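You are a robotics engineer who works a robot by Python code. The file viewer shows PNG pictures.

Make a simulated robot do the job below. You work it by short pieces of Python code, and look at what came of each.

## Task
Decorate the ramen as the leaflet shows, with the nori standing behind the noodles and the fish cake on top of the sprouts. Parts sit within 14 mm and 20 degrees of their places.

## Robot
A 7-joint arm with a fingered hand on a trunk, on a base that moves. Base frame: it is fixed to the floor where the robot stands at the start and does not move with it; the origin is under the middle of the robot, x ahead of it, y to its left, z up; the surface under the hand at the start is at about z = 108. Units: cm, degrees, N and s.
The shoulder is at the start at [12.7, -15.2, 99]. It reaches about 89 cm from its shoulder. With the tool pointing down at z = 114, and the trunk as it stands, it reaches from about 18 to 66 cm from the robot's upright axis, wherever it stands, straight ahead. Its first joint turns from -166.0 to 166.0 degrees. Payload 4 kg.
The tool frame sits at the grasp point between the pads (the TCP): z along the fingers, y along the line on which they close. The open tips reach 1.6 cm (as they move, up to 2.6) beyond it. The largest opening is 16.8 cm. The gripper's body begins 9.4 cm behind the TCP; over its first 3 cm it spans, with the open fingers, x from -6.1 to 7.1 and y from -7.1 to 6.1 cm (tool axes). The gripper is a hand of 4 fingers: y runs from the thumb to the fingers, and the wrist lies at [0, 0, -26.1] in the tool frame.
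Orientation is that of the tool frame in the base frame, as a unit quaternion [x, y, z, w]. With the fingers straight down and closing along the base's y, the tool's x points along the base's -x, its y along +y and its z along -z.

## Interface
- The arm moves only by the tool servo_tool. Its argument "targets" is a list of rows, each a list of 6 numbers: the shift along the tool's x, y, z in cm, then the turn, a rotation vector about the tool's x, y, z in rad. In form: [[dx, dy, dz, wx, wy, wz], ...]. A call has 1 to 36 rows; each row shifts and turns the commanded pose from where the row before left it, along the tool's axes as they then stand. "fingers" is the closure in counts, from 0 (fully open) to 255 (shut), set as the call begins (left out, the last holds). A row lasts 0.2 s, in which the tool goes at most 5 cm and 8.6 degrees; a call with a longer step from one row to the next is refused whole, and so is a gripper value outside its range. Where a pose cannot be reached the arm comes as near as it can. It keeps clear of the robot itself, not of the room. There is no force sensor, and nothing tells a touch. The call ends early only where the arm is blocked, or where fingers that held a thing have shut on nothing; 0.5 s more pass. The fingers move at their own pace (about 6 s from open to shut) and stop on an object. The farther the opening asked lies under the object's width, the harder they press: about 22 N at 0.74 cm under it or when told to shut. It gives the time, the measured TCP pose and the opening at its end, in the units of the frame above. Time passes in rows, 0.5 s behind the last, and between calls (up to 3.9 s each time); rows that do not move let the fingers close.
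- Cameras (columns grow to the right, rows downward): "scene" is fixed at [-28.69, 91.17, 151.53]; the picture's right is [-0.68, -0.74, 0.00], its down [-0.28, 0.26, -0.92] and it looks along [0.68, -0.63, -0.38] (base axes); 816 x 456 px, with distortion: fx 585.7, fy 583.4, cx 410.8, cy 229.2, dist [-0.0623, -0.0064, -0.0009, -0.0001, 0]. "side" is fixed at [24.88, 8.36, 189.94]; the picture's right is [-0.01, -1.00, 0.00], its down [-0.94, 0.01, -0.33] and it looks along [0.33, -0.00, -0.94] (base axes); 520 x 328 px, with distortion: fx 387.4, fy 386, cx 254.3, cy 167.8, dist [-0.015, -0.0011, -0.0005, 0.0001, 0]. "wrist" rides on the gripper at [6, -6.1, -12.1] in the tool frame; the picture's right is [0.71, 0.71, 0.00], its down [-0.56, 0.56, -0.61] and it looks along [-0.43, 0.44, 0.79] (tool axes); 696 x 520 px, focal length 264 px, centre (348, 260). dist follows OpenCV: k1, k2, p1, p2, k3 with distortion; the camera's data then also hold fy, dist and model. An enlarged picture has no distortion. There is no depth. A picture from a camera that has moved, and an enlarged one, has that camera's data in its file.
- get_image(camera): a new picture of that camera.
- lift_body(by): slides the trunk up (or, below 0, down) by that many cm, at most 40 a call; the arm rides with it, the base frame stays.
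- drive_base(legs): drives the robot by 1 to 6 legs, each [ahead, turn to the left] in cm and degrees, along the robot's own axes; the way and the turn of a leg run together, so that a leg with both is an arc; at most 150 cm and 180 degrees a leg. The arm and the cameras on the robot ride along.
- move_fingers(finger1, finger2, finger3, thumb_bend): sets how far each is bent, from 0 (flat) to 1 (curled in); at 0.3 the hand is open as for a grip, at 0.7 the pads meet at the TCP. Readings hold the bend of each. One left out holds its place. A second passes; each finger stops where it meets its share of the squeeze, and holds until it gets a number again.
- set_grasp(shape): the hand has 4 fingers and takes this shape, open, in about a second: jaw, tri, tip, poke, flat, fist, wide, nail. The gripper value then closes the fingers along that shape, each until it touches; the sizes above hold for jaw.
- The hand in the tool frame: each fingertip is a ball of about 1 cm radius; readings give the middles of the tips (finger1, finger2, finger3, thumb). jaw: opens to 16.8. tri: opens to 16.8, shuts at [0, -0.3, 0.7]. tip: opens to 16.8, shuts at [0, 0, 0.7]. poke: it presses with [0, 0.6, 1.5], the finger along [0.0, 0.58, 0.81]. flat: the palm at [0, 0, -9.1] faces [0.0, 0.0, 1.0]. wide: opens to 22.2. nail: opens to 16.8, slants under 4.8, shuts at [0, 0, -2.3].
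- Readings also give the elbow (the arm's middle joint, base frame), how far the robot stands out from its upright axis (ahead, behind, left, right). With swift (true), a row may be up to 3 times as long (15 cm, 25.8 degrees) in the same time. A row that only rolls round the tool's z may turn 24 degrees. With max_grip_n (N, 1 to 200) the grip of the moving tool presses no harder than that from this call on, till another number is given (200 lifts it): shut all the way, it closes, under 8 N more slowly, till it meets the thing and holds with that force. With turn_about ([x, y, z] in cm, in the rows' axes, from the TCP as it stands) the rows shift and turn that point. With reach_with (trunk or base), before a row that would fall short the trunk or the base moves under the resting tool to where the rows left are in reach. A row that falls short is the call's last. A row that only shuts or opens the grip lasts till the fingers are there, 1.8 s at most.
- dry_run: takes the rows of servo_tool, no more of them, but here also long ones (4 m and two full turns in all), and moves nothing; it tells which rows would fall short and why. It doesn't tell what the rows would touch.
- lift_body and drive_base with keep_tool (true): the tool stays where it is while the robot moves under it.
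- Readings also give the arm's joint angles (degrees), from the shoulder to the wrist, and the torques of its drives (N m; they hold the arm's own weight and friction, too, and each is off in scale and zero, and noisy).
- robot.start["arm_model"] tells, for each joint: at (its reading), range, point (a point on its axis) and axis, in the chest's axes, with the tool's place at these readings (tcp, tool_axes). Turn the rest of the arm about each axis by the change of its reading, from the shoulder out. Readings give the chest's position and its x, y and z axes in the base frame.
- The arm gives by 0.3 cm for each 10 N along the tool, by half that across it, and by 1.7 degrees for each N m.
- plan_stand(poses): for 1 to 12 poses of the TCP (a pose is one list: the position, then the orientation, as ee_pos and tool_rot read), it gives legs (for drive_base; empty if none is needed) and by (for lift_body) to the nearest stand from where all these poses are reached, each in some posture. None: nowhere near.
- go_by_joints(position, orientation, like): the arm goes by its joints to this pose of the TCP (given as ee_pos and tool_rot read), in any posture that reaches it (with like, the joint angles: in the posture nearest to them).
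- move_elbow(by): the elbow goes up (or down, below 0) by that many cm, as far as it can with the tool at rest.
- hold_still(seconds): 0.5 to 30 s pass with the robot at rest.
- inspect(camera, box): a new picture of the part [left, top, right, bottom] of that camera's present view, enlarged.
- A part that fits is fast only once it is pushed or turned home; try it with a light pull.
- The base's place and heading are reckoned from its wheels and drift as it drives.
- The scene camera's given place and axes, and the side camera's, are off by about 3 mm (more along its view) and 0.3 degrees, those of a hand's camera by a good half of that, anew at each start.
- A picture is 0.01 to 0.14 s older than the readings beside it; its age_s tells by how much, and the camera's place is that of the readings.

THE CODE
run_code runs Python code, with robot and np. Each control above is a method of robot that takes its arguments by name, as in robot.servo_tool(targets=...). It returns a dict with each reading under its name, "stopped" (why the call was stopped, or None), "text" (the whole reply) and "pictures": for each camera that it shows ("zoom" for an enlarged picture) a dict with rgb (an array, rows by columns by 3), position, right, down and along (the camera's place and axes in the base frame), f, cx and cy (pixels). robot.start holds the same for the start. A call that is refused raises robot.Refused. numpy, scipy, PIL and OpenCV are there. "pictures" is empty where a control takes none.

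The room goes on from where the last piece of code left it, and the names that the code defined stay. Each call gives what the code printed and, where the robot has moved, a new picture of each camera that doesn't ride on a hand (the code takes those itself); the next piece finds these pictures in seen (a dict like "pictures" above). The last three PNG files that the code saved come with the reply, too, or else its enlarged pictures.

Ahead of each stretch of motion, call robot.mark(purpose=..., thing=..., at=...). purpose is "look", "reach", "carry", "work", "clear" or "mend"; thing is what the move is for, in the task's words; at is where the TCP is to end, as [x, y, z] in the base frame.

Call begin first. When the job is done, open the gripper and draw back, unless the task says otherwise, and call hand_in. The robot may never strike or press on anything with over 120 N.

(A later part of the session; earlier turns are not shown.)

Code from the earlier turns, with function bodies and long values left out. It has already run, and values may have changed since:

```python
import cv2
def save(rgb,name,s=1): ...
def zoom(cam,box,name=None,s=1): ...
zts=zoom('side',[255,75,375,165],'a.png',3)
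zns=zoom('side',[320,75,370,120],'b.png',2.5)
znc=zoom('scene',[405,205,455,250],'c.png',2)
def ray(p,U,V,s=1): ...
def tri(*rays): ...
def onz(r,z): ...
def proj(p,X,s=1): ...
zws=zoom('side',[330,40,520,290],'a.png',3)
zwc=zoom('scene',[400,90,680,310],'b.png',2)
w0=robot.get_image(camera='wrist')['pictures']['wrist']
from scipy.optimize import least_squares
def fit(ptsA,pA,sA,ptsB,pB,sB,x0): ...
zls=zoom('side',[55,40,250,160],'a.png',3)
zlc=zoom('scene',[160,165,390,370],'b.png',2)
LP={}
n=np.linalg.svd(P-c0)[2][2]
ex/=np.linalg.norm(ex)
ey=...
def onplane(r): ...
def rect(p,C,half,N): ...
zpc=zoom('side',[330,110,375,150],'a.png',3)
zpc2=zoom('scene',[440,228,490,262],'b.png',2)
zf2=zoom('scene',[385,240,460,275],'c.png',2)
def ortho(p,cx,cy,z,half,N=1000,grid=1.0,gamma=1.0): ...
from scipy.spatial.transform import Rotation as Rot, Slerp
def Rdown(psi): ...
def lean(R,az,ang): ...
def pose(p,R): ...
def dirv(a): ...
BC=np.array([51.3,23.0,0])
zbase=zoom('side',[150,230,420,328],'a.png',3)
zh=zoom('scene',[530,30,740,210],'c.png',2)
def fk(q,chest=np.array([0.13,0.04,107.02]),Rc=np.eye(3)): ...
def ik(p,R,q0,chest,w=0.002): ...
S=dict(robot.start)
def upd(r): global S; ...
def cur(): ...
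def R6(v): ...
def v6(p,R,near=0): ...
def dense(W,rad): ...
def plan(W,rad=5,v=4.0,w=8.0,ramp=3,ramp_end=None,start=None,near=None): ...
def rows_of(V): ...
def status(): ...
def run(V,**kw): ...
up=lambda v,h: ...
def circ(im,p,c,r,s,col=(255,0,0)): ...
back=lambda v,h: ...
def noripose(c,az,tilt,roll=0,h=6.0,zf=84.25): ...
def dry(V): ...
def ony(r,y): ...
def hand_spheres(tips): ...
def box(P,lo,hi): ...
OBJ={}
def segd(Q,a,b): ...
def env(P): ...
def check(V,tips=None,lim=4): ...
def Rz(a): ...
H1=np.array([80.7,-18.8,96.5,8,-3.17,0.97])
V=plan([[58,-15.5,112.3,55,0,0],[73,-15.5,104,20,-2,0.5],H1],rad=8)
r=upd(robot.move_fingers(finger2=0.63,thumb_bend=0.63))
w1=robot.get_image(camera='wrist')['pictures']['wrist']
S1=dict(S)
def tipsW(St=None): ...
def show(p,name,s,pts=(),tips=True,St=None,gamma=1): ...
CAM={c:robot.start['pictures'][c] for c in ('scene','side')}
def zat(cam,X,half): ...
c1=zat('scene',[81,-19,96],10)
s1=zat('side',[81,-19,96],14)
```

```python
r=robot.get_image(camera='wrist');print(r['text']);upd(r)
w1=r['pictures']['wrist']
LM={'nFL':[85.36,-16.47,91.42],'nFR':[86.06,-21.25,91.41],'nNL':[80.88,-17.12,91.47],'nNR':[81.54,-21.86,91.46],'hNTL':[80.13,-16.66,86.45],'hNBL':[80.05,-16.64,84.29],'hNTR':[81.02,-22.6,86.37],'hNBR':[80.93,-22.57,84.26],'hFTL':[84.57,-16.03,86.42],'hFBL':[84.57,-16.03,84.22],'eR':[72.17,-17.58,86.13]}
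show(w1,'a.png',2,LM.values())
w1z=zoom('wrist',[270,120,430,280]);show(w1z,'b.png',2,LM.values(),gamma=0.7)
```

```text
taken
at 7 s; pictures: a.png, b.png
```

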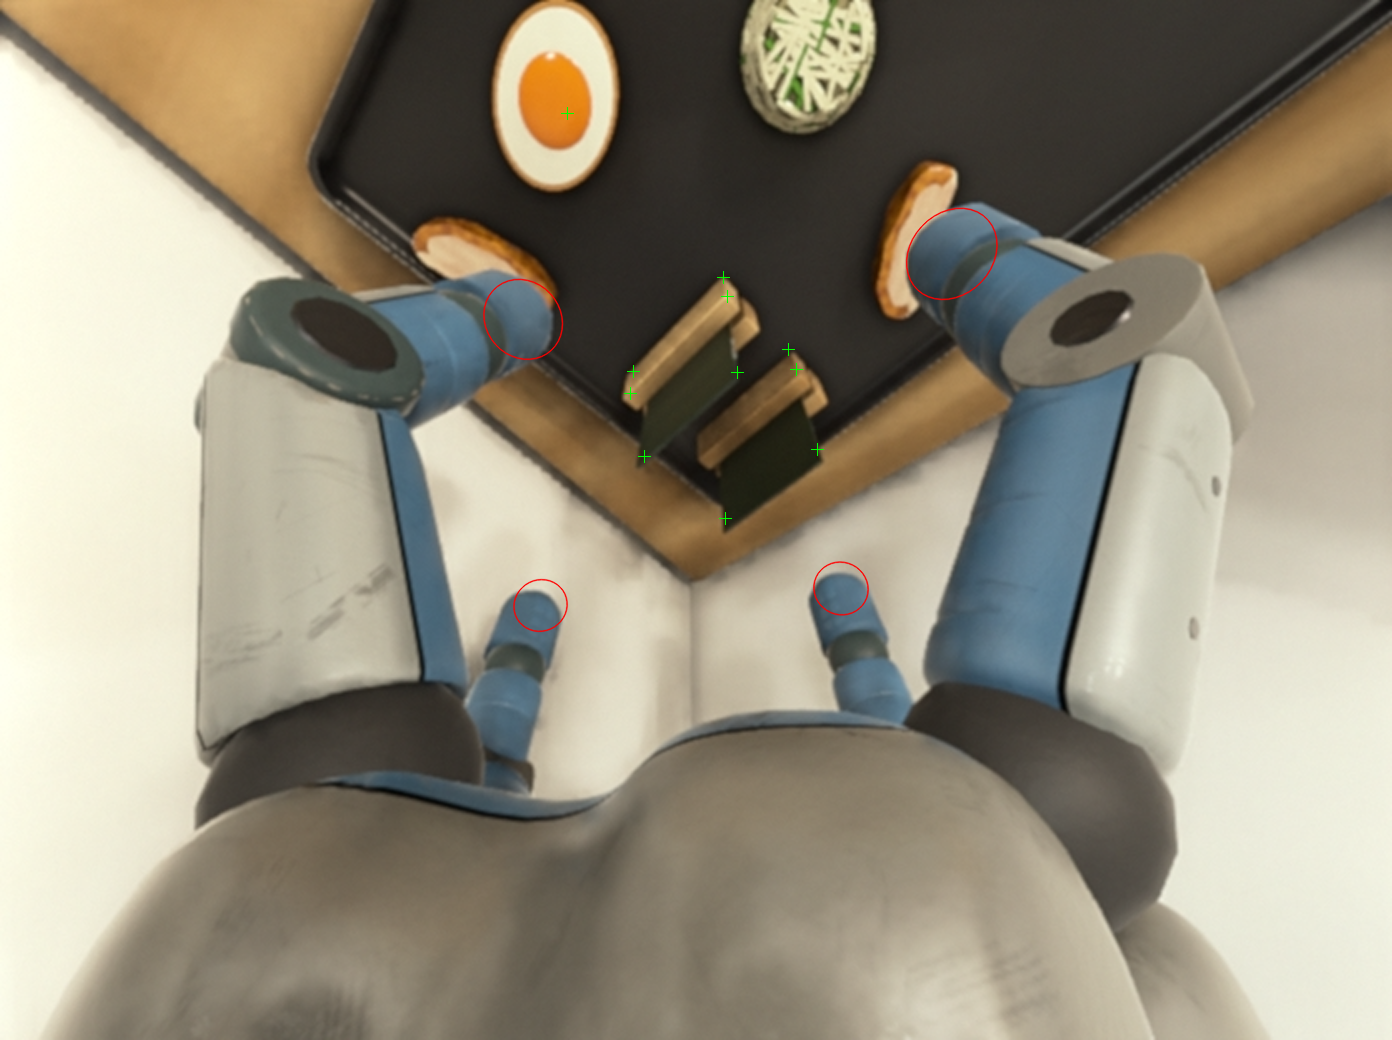

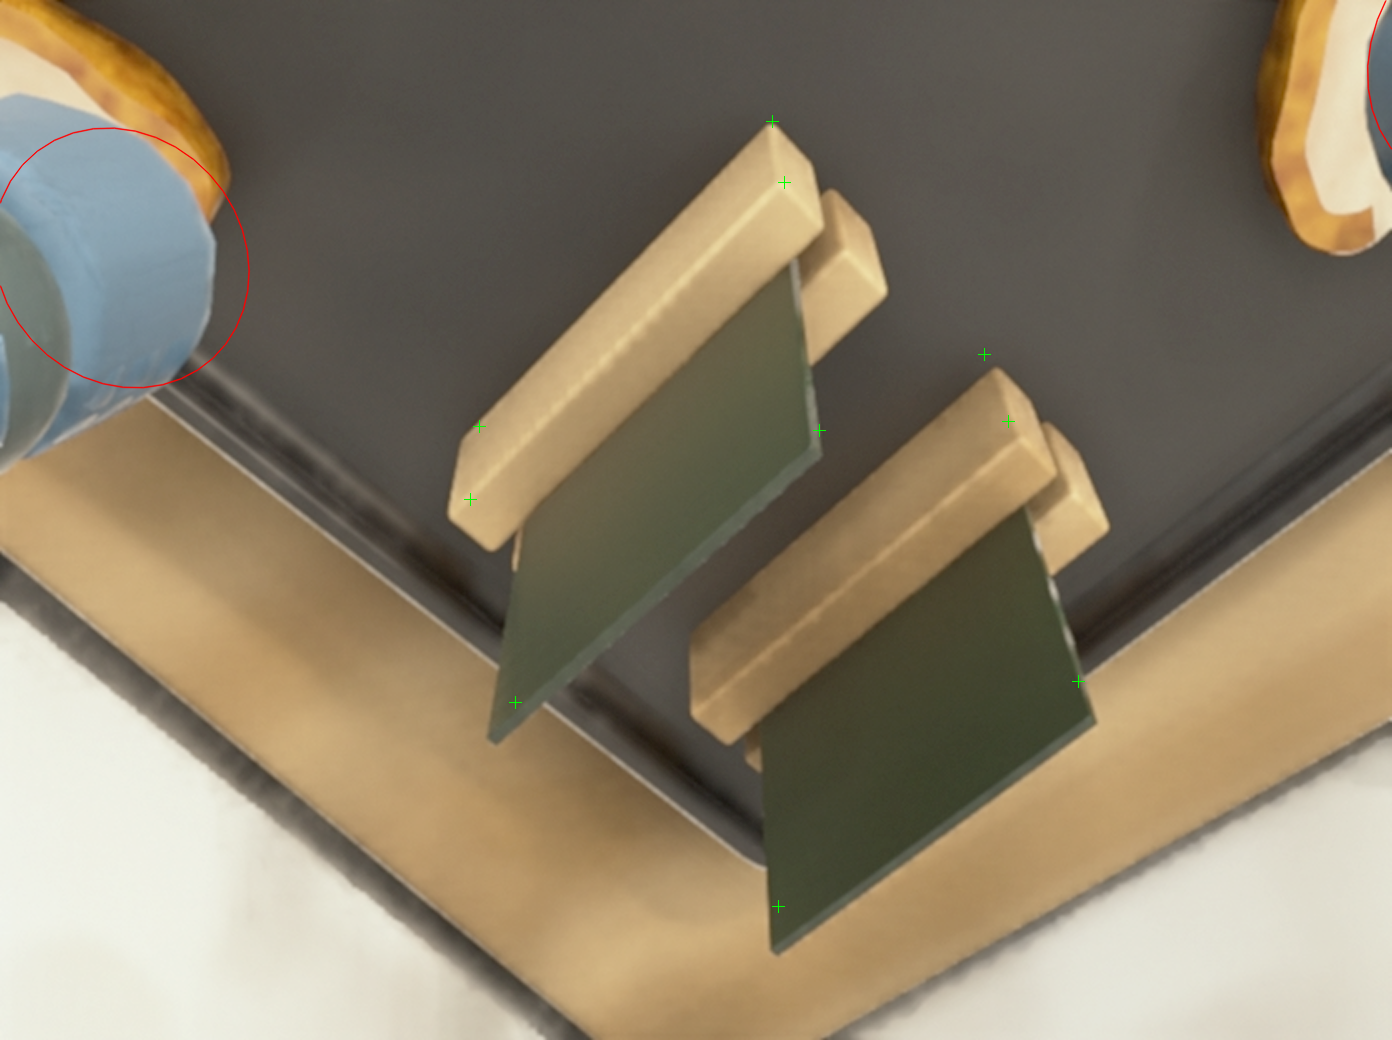

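```python
w1a=zoom('wrist',[220,260,470,370]);show(w1a,'a.png',2,gamma=0.8)
w1b=zoom('wrist',[190,0,530,200]);show(w1b,'b.png',2,gamma=0.8)
save(w0['rgb'][270:380,250:390],'c.png',8)
```

```text
at 7 s; pictures: a.png, b.png, c.png
```

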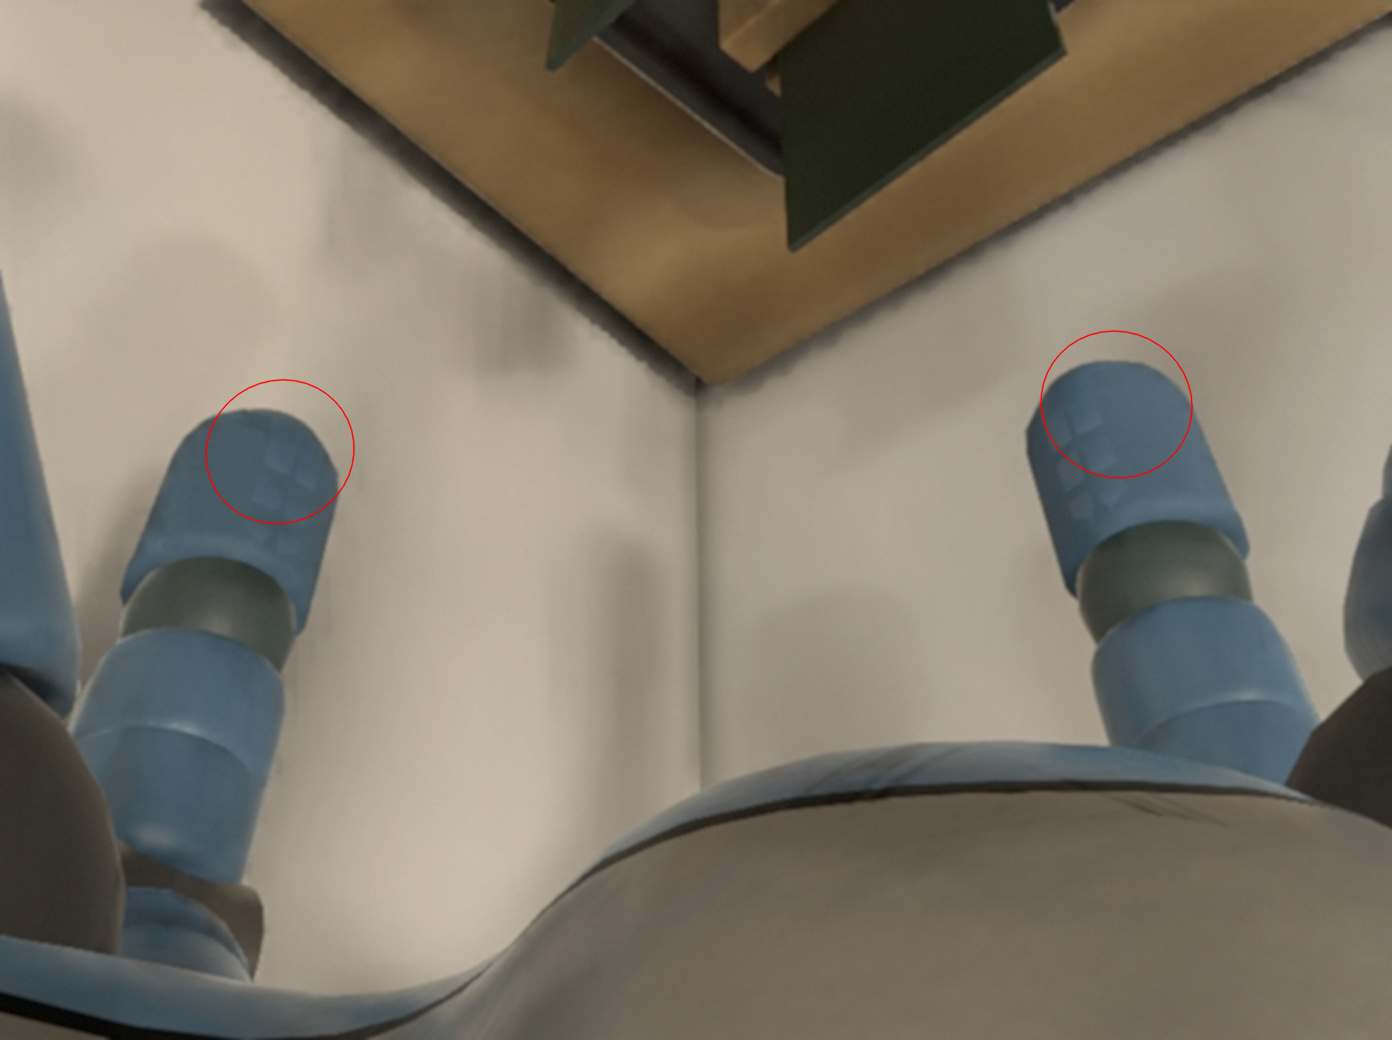

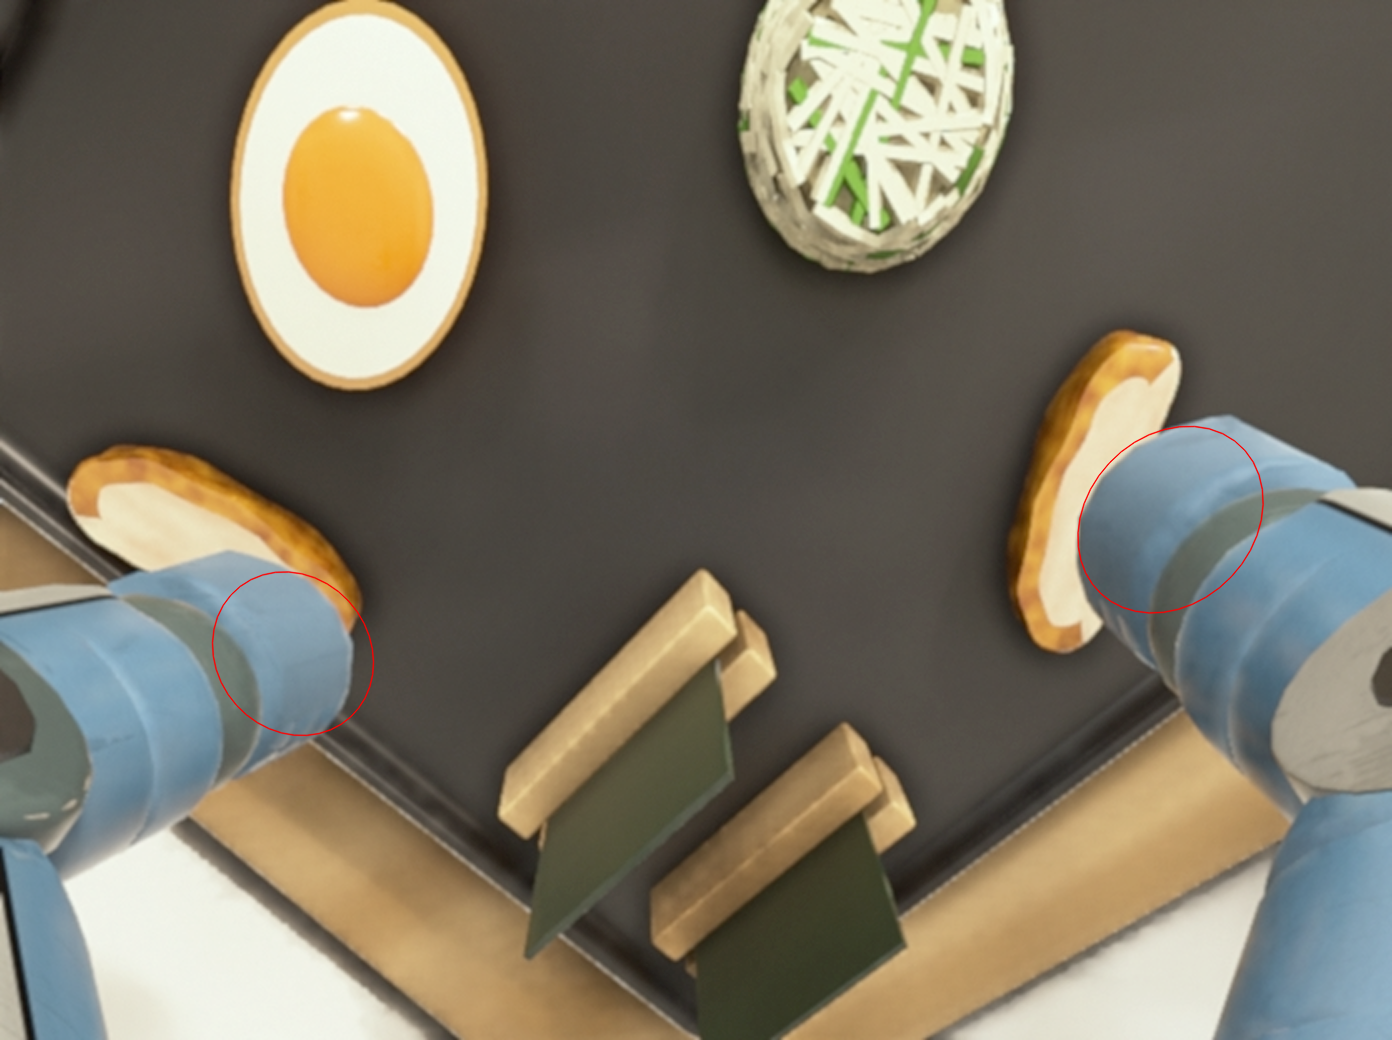

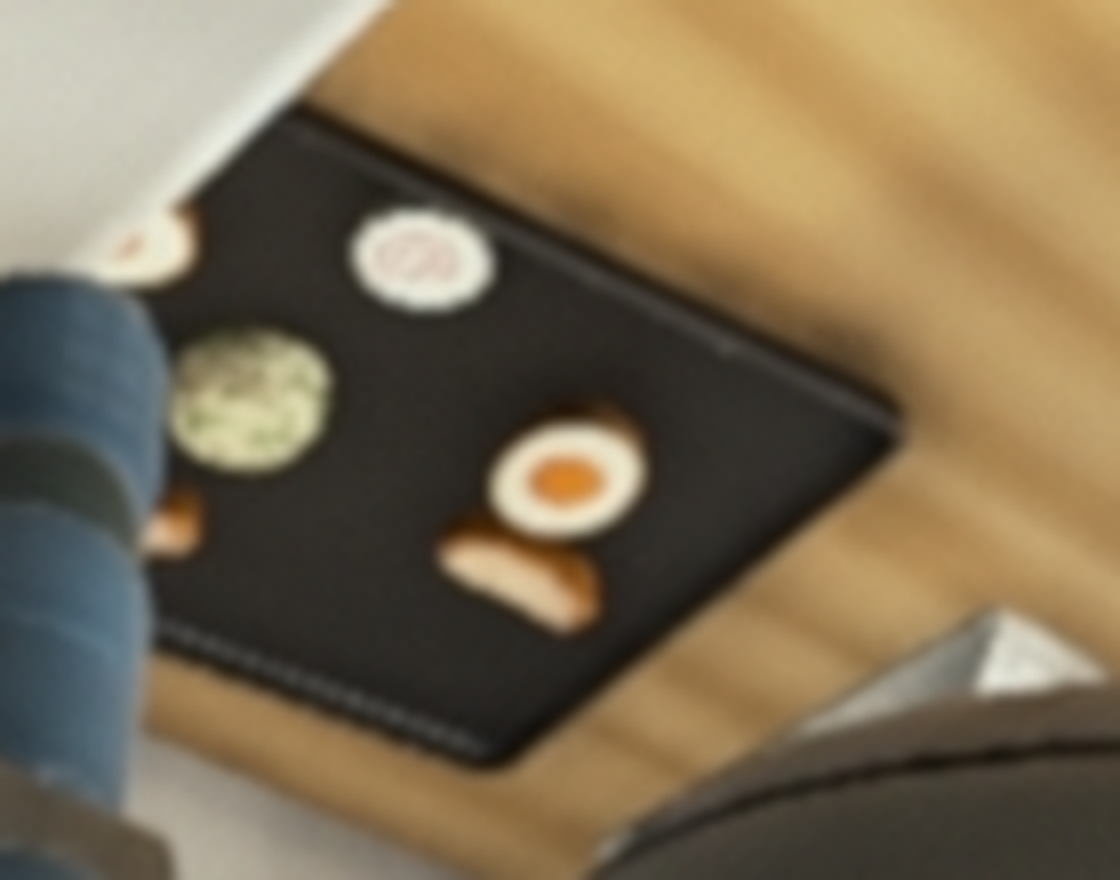

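```python
RcT=np.array([[0.71,0.71,0],[-0.56,0.56,-0.61],[-0.43,0.44,0.79]])
def camname(p):
    for c in CAM:
        if np.allclose(p['position'],CAM[c]['position'],atol=0.05): return c
    return 'wrist'
CAL={c:np.zeros(6) for c in('scene','side','wrist')}
def cor(p,d=None):
    if p.get('cor'): return p
    d=CAL[camname(p)] if d is None else d
    R=np.stack([p['right'],p['down'],p['along']],1);q=dict(p)
    q['position']=np.array(p['position'])+R@d[:3];R2=R@Rot.from_rotvec(np.radians(d[3:6])).as_matrix()
    q['right'],q['down'],q['along']=R2.T;q['cor']=True;return q
OBS=[] # (picture, scale, name or xyz, u, v, sigma cm, stop id)
def ob(p,s,stop,sig=0.05,**kw):
    for k,(u,v) in kw.items(): OBS.append((p,s,k,u,v,sig,stop))
def obt(p,s,St,stop,d,sig=0.1):
    T=tipsW(St)
    for i,(u,v) in d.items(): OBS.append((p,s,T[i],u,v,sig,stop))
ob(zns,2.5,0,nFL=(497,140),nFR=(789,100),nNL=(561,383),nNR=(854,343),hNTL=(472,574),hNBL=(447,641),hNTR=(826,527),hNBR=(794,593),hFTL=(414,341),hFBL=(390,407))
ob(znc,2,0,nFL=(586,206),nFR=(792,115),nNL=(838,276),nNR=(1043,183),hNTL=(851,629),hNBL=(850,770),hNTR=(1097,507),hNBR=(1096,643),hFTL=(601,553),hFBL=(600,693))
ob(w1z,2,1,nFL=(1095,720),nFR=(774,951),nNL=(818,452),nNR=(492,741),hNTL=(782,180),hNBL=(771,121),hNTR=(448,516),hNBR=(461,439),hFTL=(1013,420),hFBL=(997,365))
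ob(zpc,3,0,eR=(485,523),pC1=(902,258),pC2=(1062,529));ob(zpc2,2,0,eR=(528,442),pC1=(613,259),pC2=(968,314))
ob(w1b,2,1,eR=(358,209),pC2=(99,517),pB1=(1148,384),pB2=(1080,624))
ob(zf2,2,0,pB1=(463,196),pB2=(470,67),eL=(712,528),fish=(1340,497),pA1=(118,554),pA2=(360,457))
ob(zts,3,0,pB1=(699,313),pB2=(785,211),eL=(515,647),fish=(801,764),pA1=(326,472),pA2=(480,476))
ob(w0,1,0,0.15,eL=(250+568/8,270+481/8),fish=(250+422/8,270+260/8))
ob(zls,3,0,0.08,LTL=(36,126),LTR=(1428,71),LBL=(326,907),L1=(1138,548),L2=(833,558),L3=(530,570),L4=(901,866))
ob(zlc,2,0,0.08,LTL=(346,229),LTR=(1090,37),LBL=(585,857),L1=(1037,367),L2=(873,424),L3=(693,489),L4=(968,668))
ob(zws,3,0,0.12,tab=(1064,818),tab2=(952,122));ob(zwc,2,0,0.12,tab=(997,770));ob(w1a,2,1,0.1,tab2=(712,387))
obt(w1a,2,S1,1,{2:(250,481),1:(1114,433)});obt(w1b,2,S1,1,{3:(272,642),0:(1172,519)})
obt(c1,2,S1,1,{0:(587,616),3:(1052,593),2:(1029,400),1:(561,426)});obt(s1,3,S1,1,{0:(497,549)})
obt(zh,2,robot.start,0,{2:(376,734),0:(726,820),1:(431,819),3:(648,735)});obt(zbase,3,robot.start,0,{1:(1283,337),2:(1507,88)})
STOPC={0:np.array(robot.start['ee_pos']),1:np.array(S1['ee_pos'])}
def BA(verbose=True):
    global LM
    names=sorted({o[2] for o in OBS if isinstance(o[2],str)});stops=sorted({o[6] for o in OBS})
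    X0=[tri(*[ray(cor(o[0]),o[3],o[4],o[1]) for o in OBS if isinstance(o[2],str) and o[2]==k])[0] for k in names]
    cs=list(CAL);cn=[camname(o[0]) for o in OBS];ns=len(stops)
    sig=np.r_[[.3,.3,.5,.3,.3,.3]*2,[.18,.18,.3,.18,.18,.18]]
    ssig=np.concatenate([[.3,.3,.07,.1,.1,.25] if s==0 else [.06,.06,.06,.1,.1,.1] for s in stops])
    def res(x):
        C=x[:18].reshape(3,6);E=x[18:18+6*ns].reshape(-1,6);X=x[18+6*ns:].reshape(-1,3);o=[]
        for (p,s,k,u,v,sg,st),c in zip(OBS,cn):
            e=E[stops.index(st)];q=cor(p,C[cs.index(c)])
            if isinstance(k,str):
                P=X[names.index(k)]
                if c=='wrist': P=P-e[:3]-np.cross(np.radians(e[3:]),P-STOPC[st])
            else: P=k if c=='wrist' else k+e[:3]+np.cross(np.radians(e[3:]),k-STOPC[st])
            o.append((proj(q,P,s)[0]-[u,v])/s/p['f']*((P-q['position'])@q['along'])/sg)
        return np.concatenate(o+[x[:18]/sig,x[18:18+6*ns]/ssig])
    r=least_squares(res,np.r_[np.concatenate(list(CAL.values())),np.zeros(6*ns),np.ravel(X0)],loss='soft_l1',f_scale=2,max_nfev=8)
    for i,c in enumerate(cs): CAL[c]=r.x[6*i:6*i+6]
    LM=dict(zip(names,r.x[18+6*ns:].reshape(-1,3)))
    if verbose:
        print(CAL);print(r.x[18:18+6*ns].reshape(-1,6));print(LM)
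        f=r.fun[:2*len(OBS)].reshape(-1,2);print('rms',f.std(),[(c,o[2],a) for o,c,a in zip(OBS,cn,f) if abs(a).max()>2])
BA()
```

```text
{'scene': array([-0.29, -0.24, -0.39,  0.04,  0.07, -0.06]), 'side': array([ 0.16,  0.03,  0.09, -0.01,  0.03, -0.25]), 'wrist': array([ 0.16, -0.15,  0.63,  0.08, -0.1 , -0.12])}
[[ 0.08  0.01 -0.11 -0.12  0.06 -0.12]
 [ 0.05 -0.03 -0.37 -0.12 -0.04  0.03]]
{'L1': array([75.05, 23.08, 96.63]), 'L2': array([74.66, 33.35, 96.74]), 'L3': array([74.26, 43.52, 96.74]), 'L4': array([68.05, 32.97, 85.36]), 'LBL': array([66.9 , 54.13, 84.63]), 'LTL': array([ 82.04,  54.79, 110.72]), 'LTR': array([ 83.68,  12.62, 110.78]), 'eL': array([71.28, -2.97, 86.5 ]), 'eR': array([ 72.16, -17.6 ,  86.49]), 'fish': array([ 68.23, -10.63,  85.53]), 'hFBL': array([ 84.49, -15.98,  84.62]), 'hFTL': array([ 84.38, -15.95,  86.84]), 'hNBL': array([ 80.  , -16.62,  84.67]), 'hNBR': array([ 80.86, -22.53,  84.67]), 'hNTL': array([ 80.03, -16.61,  86.86]), 'hNTR': array([ 80.92, -22.55,  86.79]), 'nFL': array([ 85.29, -16.42,  91.81]), 'nFR': array([ 85.96, -21.18,  91.82]), 'nNL': array([ 80.81, -17.08,  91.86]), 'nNR': array([ 81.47, -21.81,  91.88]), 'pA1': array([76.8 ,  1.86, 85.78]), 'pA2': array([76.81, -2.29, 85.71]), 'pB1': array([81.91, -8.62, 85.62]), 'pB2': array([ 84.94, -11.21,  85.77]), 'pC1': array([ 76.02, -23.13,  85.74]), 'pC2': array([ 72.35, -24.71,  85.82]), 'tab': array([ 38.19, -30.56,  84.47]), 'tab2': array([ 93.05, -27.91,  85.9 ])}
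rms 0.8806447729081966 [('wrist', 'hFTL', array([1.49, 2.6 ])), ('scene', 'pB2', array([-3.61, -0.59])), ('scene', 'pA1', array([-2.93, -0.47])), ('side', 'tab2', array([-2.29,  1.11])), ('scene', array([ 79.63, -10.94,  95.59]), array([ 2.27, -2.31])), ('scene', array([ 74.89, -19.72,  95.31]), array([-2.86, -3.41])), ('scene', array([ 87.68, -17.82,  96.06]), array([ 3.26, -1.29])), ('scene', array([ 48.83, -26.01, 110.39]), array([ 2.32, -0.69]))]
at 7 s; pictures: none, as the robot has not moved
```

```python
OBS[:]=[o for o in OBS if isinstance(o[2],str) and o[2]!='tab2' and not(o[0] is zf2 and o[2] in('pB2',))]
def obt(p,s,St,stop,d,sig=0.1):
    T=tipsW(St);R=Rot.from_quat(St['tool_rot']).as_matrix()
    for i,(u,v) in d.items(): OBS.append((p,s,np.array([T[i],R@[[1,0,0],[0,1,0],[-1,0,0],[0,-1,0]][i],R[:,2]]),u,v,sig,stop))
obt(w1a,2,S1,1,{2:(250,481)});obt(w1b,2,S1,1,{0:(1172,519)})
obt(c1,2,S1,1,{0:(587,616),2:(1029,400)});obt(s1,3,S1,1,{0:(497,549)})
obt(zh,2,robot.start,0,{2:(376,734),0:(726,820),1:(431,819),3:(648,735)});obt(zbase,3,robot.start,0,{1:(1283,337),2:(1507,88)})
obt(w0,2,robot.start,0,{2:(510,634),1:(878,634)})
def BA(verbose=True):
    global LM,ES
    names=sorted({o[2] for o in OBS if isinstance(o[2],str)});stops=sorted({o[6] for o in OBS})
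    X0=[tri(*[ray(cor(o[0]),o[3],o[4],o[1]) for o in OBS if isinstance(o[2],str) and o[2]==k])[0] for k in names]
    cs=list(CAL);cn=[camname(o[0]) for o in OBS];ns=len(stops)
    sig=np.r_[[.3,.3,.5,.3,.3,.3]*2,[.18,.18,.3,.18,.18,.18],.2,.2]
    ssig=np.concatenate([[.3,.3,.2,.2,.2,.25] if s==0 else [.15,.15,.2,.2,.2,.2] for s in stops])
    def res(x):
        C=x[:18].reshape(3,6);E=x[20:20+6*ns].reshape(-1,6);X=x[20+6*ns:].reshape(-1,3);o=[];cache={}
        for (p,s,k,u,v,sg,st),c in zip(OBS,cn):
            e=E[stops.index(st)]
            if id(p) not in cache: cache[id(p)]=cor(p,C[cs.index(c)])
            q=cache[id(p)]
            if isinstance(k,str):
                P=X[names.index(k)]
                if c=='wrist': P=P-e[:3]-np.cross(np.radians(e[3:]),P-STOPC[st])
            else:
                k=k[0]+x[18]*k[1]+x[19]*k[2]
                P=k if c=='wrist' else k+e[:3]+np.cross(np.radians(e[3:]),k-STOPC[st])
            o.append((proj(q,P,s)[0]-[u,v])/s/p['f']*((P-q['position'])@q['along'])/sg)
        return np.concatenate(o+[x[:20]/sig,x[20:20+6*ns]/ssig])
    r=least_squares(res,np.r_[np.concatenate(list(CAL.values())),0,0,np.zeros(6*ns),np.ravel(X0)],loss='soft_l1',f_scale=2,max_nfev=8)
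    for i,c in enumerate(cs): CAL[c]=r.x[6*i:6*i+6]
    LM=dict(zip(names,r.x[20+6*ns:].reshape(-1,3)));ES=dict(zip(stops,r.x[20:20+6*ns].reshape(-1,6)))
    if verbose:
        print(CAL,'tipoff',r.x[18:20]);print(ES);print(LM)
        f=r.fun[:2*len(OBS)].reshape(-1,2);print('rms',f.std(),[(c,o[2][0] if not isinstance(o[2],str) else o[2],a) for o,c,a in zip(OBS,cn,f) if abs(a).max()>2])
BA()
for k in('nNL','nNR','nFL','nFR','hNBL'):print(k,LM[k]-ES[1][:3])
```

```text
{'scene': array([-0.13, -0.17, -0.03,  0.26,  0.03,  0.24]), 'side': array([ 0.15,  0.05, -0.09,  0.05, -0.03, -0.25]), 'wrist': array([ 0.19, -0.13,  0.19, -0.02,  0.04, -0.07])} tipoff [ 0.12 -0.09]
{0: array([ 0.07,  0.06, -0.  , -0.09, -0.03, -0.01]), 1: array([-0.03,  0.01, -0.07, -0.09,  0.04,  0.06])}
{'L1': array([74.77, 23.12, 97.36]), 'L2': array([74.38, 33.33, 97.49]), 'L3': array([73.96, 43.44, 97.51]), 'L4': array([67.84, 32.98, 86.16]), 'LBL': array([66.68, 54.01, 85.48]), 'LTL': array([ 81.65,  54.61, 111.46]), 'LTR': array([ 83.28,  12.69, 111.47]), 'eL': array([71.08, -2.79, 87.2 ]), 'eR': array([ 71.93, -17.34,  87.2 ]), 'fish': array([ 68.06, -10.42,  86.19]), 'hFBL': array([ 84.17, -15.7 ,  85.43]), 'hFTL': array([ 84.05, -15.67,  87.64]), 'hNBL': array([ 79.72, -16.35,  85.44]), 'hNBR': array([ 80.58, -22.23,  85.44]), 'hNTL': array([ 79.75, -16.34,  87.62]), 'hNTR': array([ 80.64, -22.26,  87.55]), 'nFL': array([ 84.94, -16.15,  92.59]), 'nFR': array([ 85.61, -20.88,  92.6 ]), 'nNL': array([ 80.52, -16.81,  92.59]), 'nNR': array([ 81.17, -21.52,  92.6 ]), 'pA1': array([76.52,  2.03, 86.57]), 'pA2': array([76.55, -2.1 , 86.48]), 'pB1': array([81.61, -8.39, 86.42]), 'pB2': array([ 84.66, -10.93,  86.6 ]), 'pC1': array([ 75.78, -22.83,  86.47]), 'pC2': array([ 72.13, -24.42,  86.51]),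 'tab': array([ 38.21, -30.3 ,  84.91])}
rms 0.5662748059357 [('wrist', 'hFTL', array([1.38, 2.27])), ('scene', 'pA1', array([-2.6, -0.6]))]
nNL [ 80.55 -16.82  92.66]
nNR [ 81.2  -21.53  92.68]
nFL [ 84.97 -16.16  92.67]
nFR [ 85.64 -20.88  92.68]
hNBL [ 79.76 -16.35  85.52]
at 7 s; pictures: none, as the robot has not moved
```

```python
for k,(c,R,h) in list(OBJ.items()): OBJ[k]=(c+[-0.28,0.26,1.15],R,h)
NN=np.array([80.87,-19.16,92.15,8,-3.17,0.97])
V=plan([back(NN,3.2)],v=1,ramp=2);check(V)
r=run(V,max_grip_n=8)
```

```text
clear: {'wall': (1.89, 3, 27), 'noriF': (2.12, 3, 11)} rows 3
t 8.0 pose [ 80.69 -19.26  95.3    7.54  -3.07   1.02] gap 7.37 fingers bend [0.36, 0.49, 0.36, 0.58] stopped None
  q [30.4, -18.8, 47.4, 57.1, 1.3, 72.3, -20.4] tips [[8.0, -0.04, 0.69], [-0.05, 5.43, 0.81], [-7.98, 0.01, 0.7], [-0.06, -3.72, 0.84]] chest [9.5, 0.07, 109.9] base [9.8, 0.21, -0.2]
at 8 s; pictures: scene, side
```

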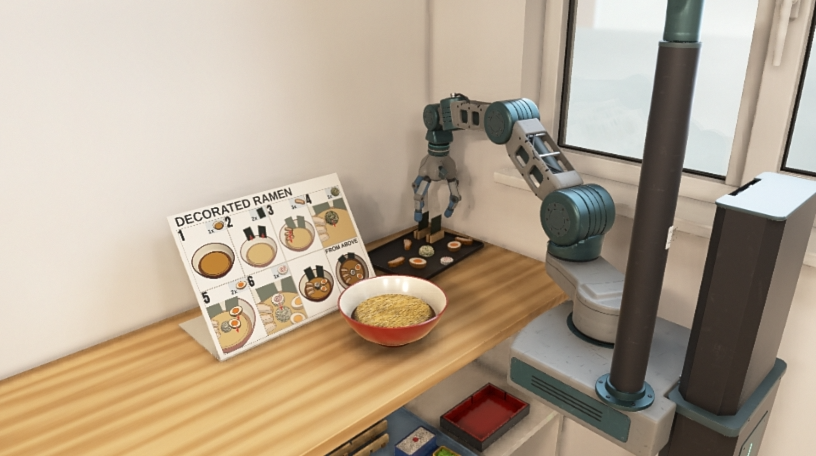

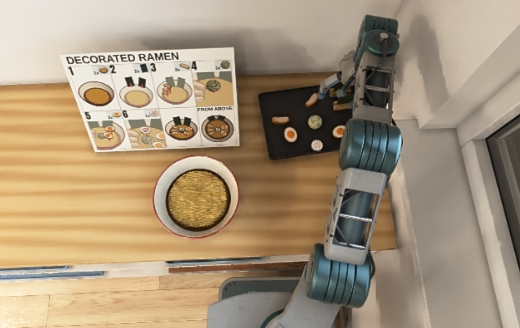

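```python
r=upd(robot.hold_still(seconds=2.5));status()
S2=dict(S);STOPC[2]=np.array(S['ee_pos'])
w2=zoom('wrist',[250,130,450,300]);show(cor(w2),'a.png',2,[LM[k] for k in LM if k[0] in'nh'],gamma=0.7)
c2=zat('scene',[81,-19,94],8);show(cor(c2),'b.png',2)
```

```text
t 10.5 pose [ 80.69 -19.27  95.31   7.54  -3.07   1.02] gap 6.91 fingers bend [0.36, 0.62, 0.36, 0.63] stopped None
  q [30.4, -18.7, 47.4, 57.0, 1.3, 72.3, -20.4] tips [[8.0, -0.04, 0.69], [0.02, 2.71, 0.71], [-7.98, 0.01, 0.7], [0.0, -2.41, 0.72]] chest [9.5, 0.06, 109.9] base [9.8, 0.21, -0.2]
at 10 s; pictures: scene, side, a.png, b.png
```

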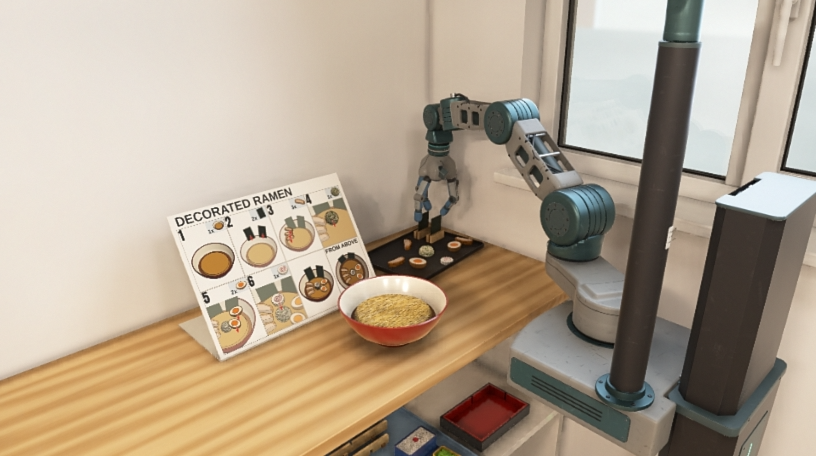

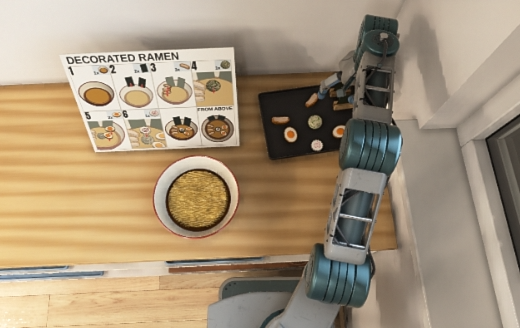

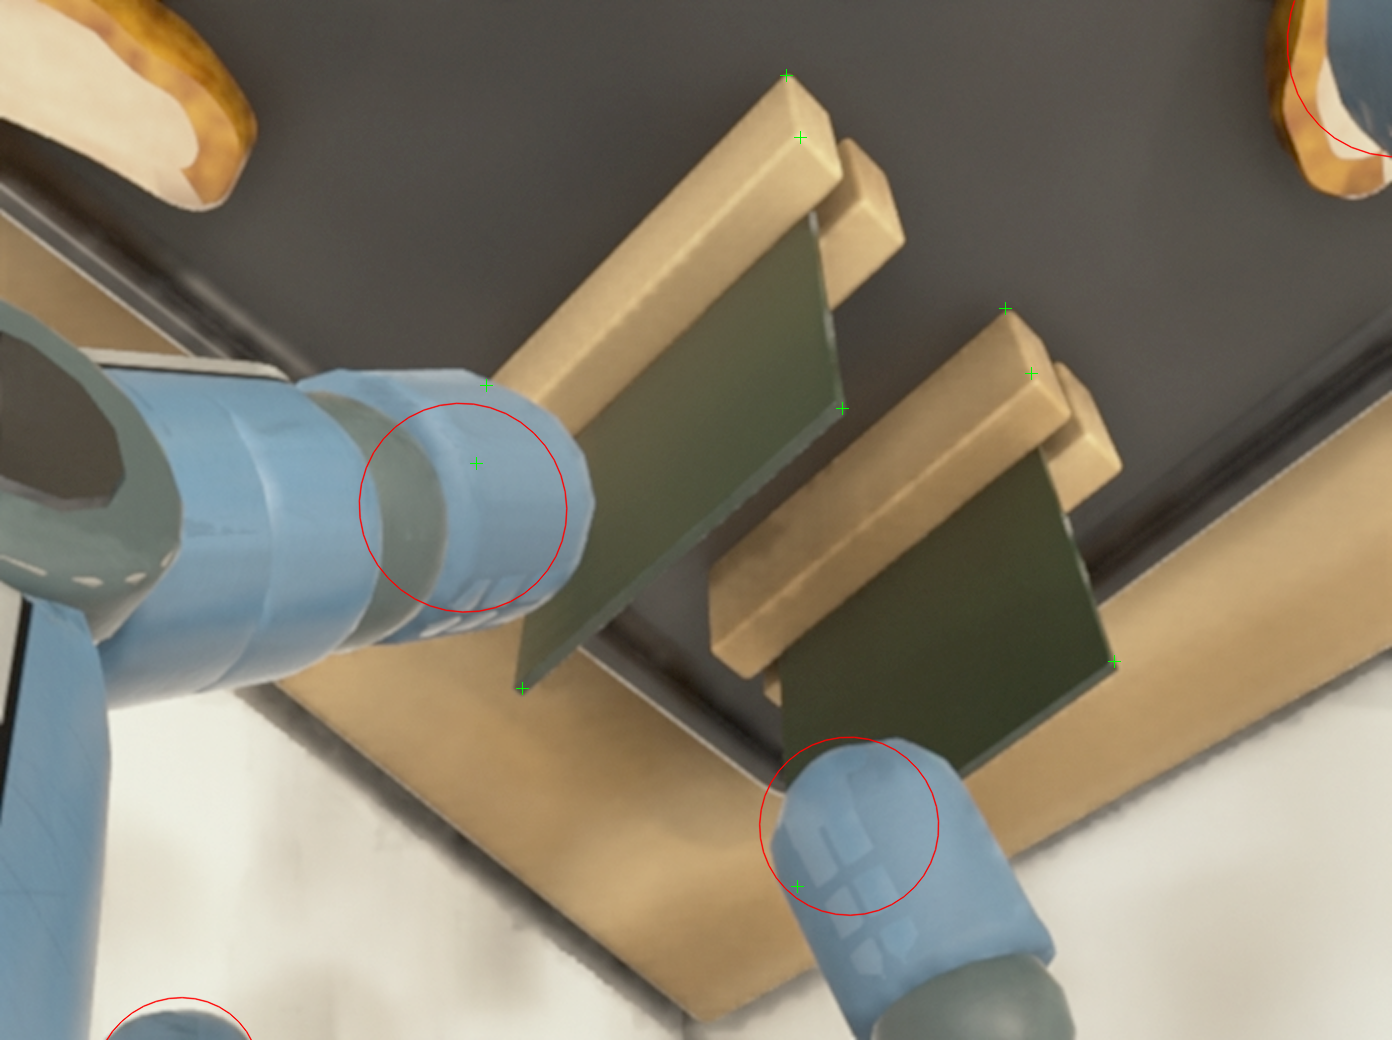

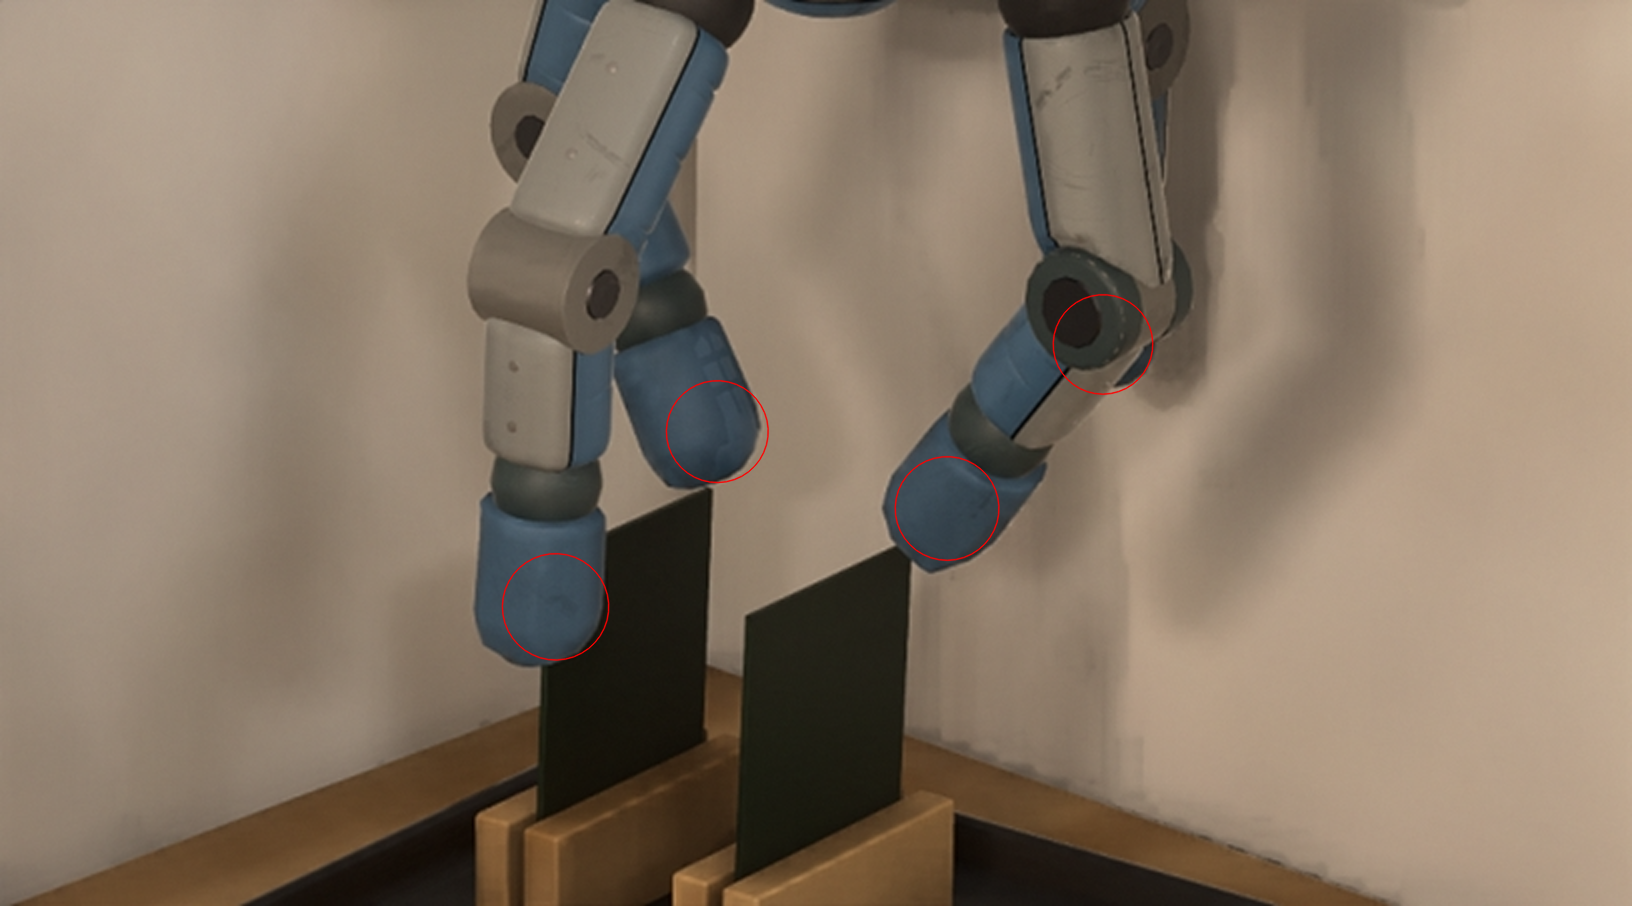

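```python
r=upd(robot.move_fingers(finger2=0.665,thumb_bend=0.66));status()
V=plan([NN+[-0.05,0,0,0,0,0]],v=1,ramp=2)
r=run(V,max_grip_n=5)
S3=dict(S);STOPC[3]=np.array(S['ee_pos'])
w3=zoom('wrist',[250,150,450,340]);show(cor(w3),'a.png',2,[LM[k] for k in LM if k[0] in'nh'],gamma=0.7)
c3=zat('scene',[81,-19,92],7);show(cor(c3),'b.png',2)
```

```text
t 11.8 pose [ 80.69 -19.27  95.31   7.54  -3.07   1.02] gap 6.72 fingers bend [0.36, 0.66, 0.36, 0.66] stopped None
  q [30.4, -18.7, 47.4, 57.0, 1.3, 72.3, -20.4] tips [[8.0, -0.04, 0.69], [0.0, 1.81, 0.71], [-7.98, 0.01, 0.7], [0.0, -1.84, 0.69]] chest [9.5, 0.06, 109.9] base [9.8, 0.21, -0.2]
t 13.1 pose [ 80.86 -19.17  92.17   8.11  -3.24   0.99] gap 6.72 fingers bend [0.36, 0.66, 0.36, 0.66] stopped None
  q [30.7, -19.3, 49.5, 59.6, 1.0, 67.6, -20.4] tips [[8.0, -0.04, 0.69], [0.0, 1.81, 0.71], [-7.98, 0.01, 0.7], [0.0, -1.84, 0.69]] chest [9.5, 0.07, 109.9] base [9.8, 0.21, -0.2]
at 13 s; pictures: scene, side, a.png, b.png
```

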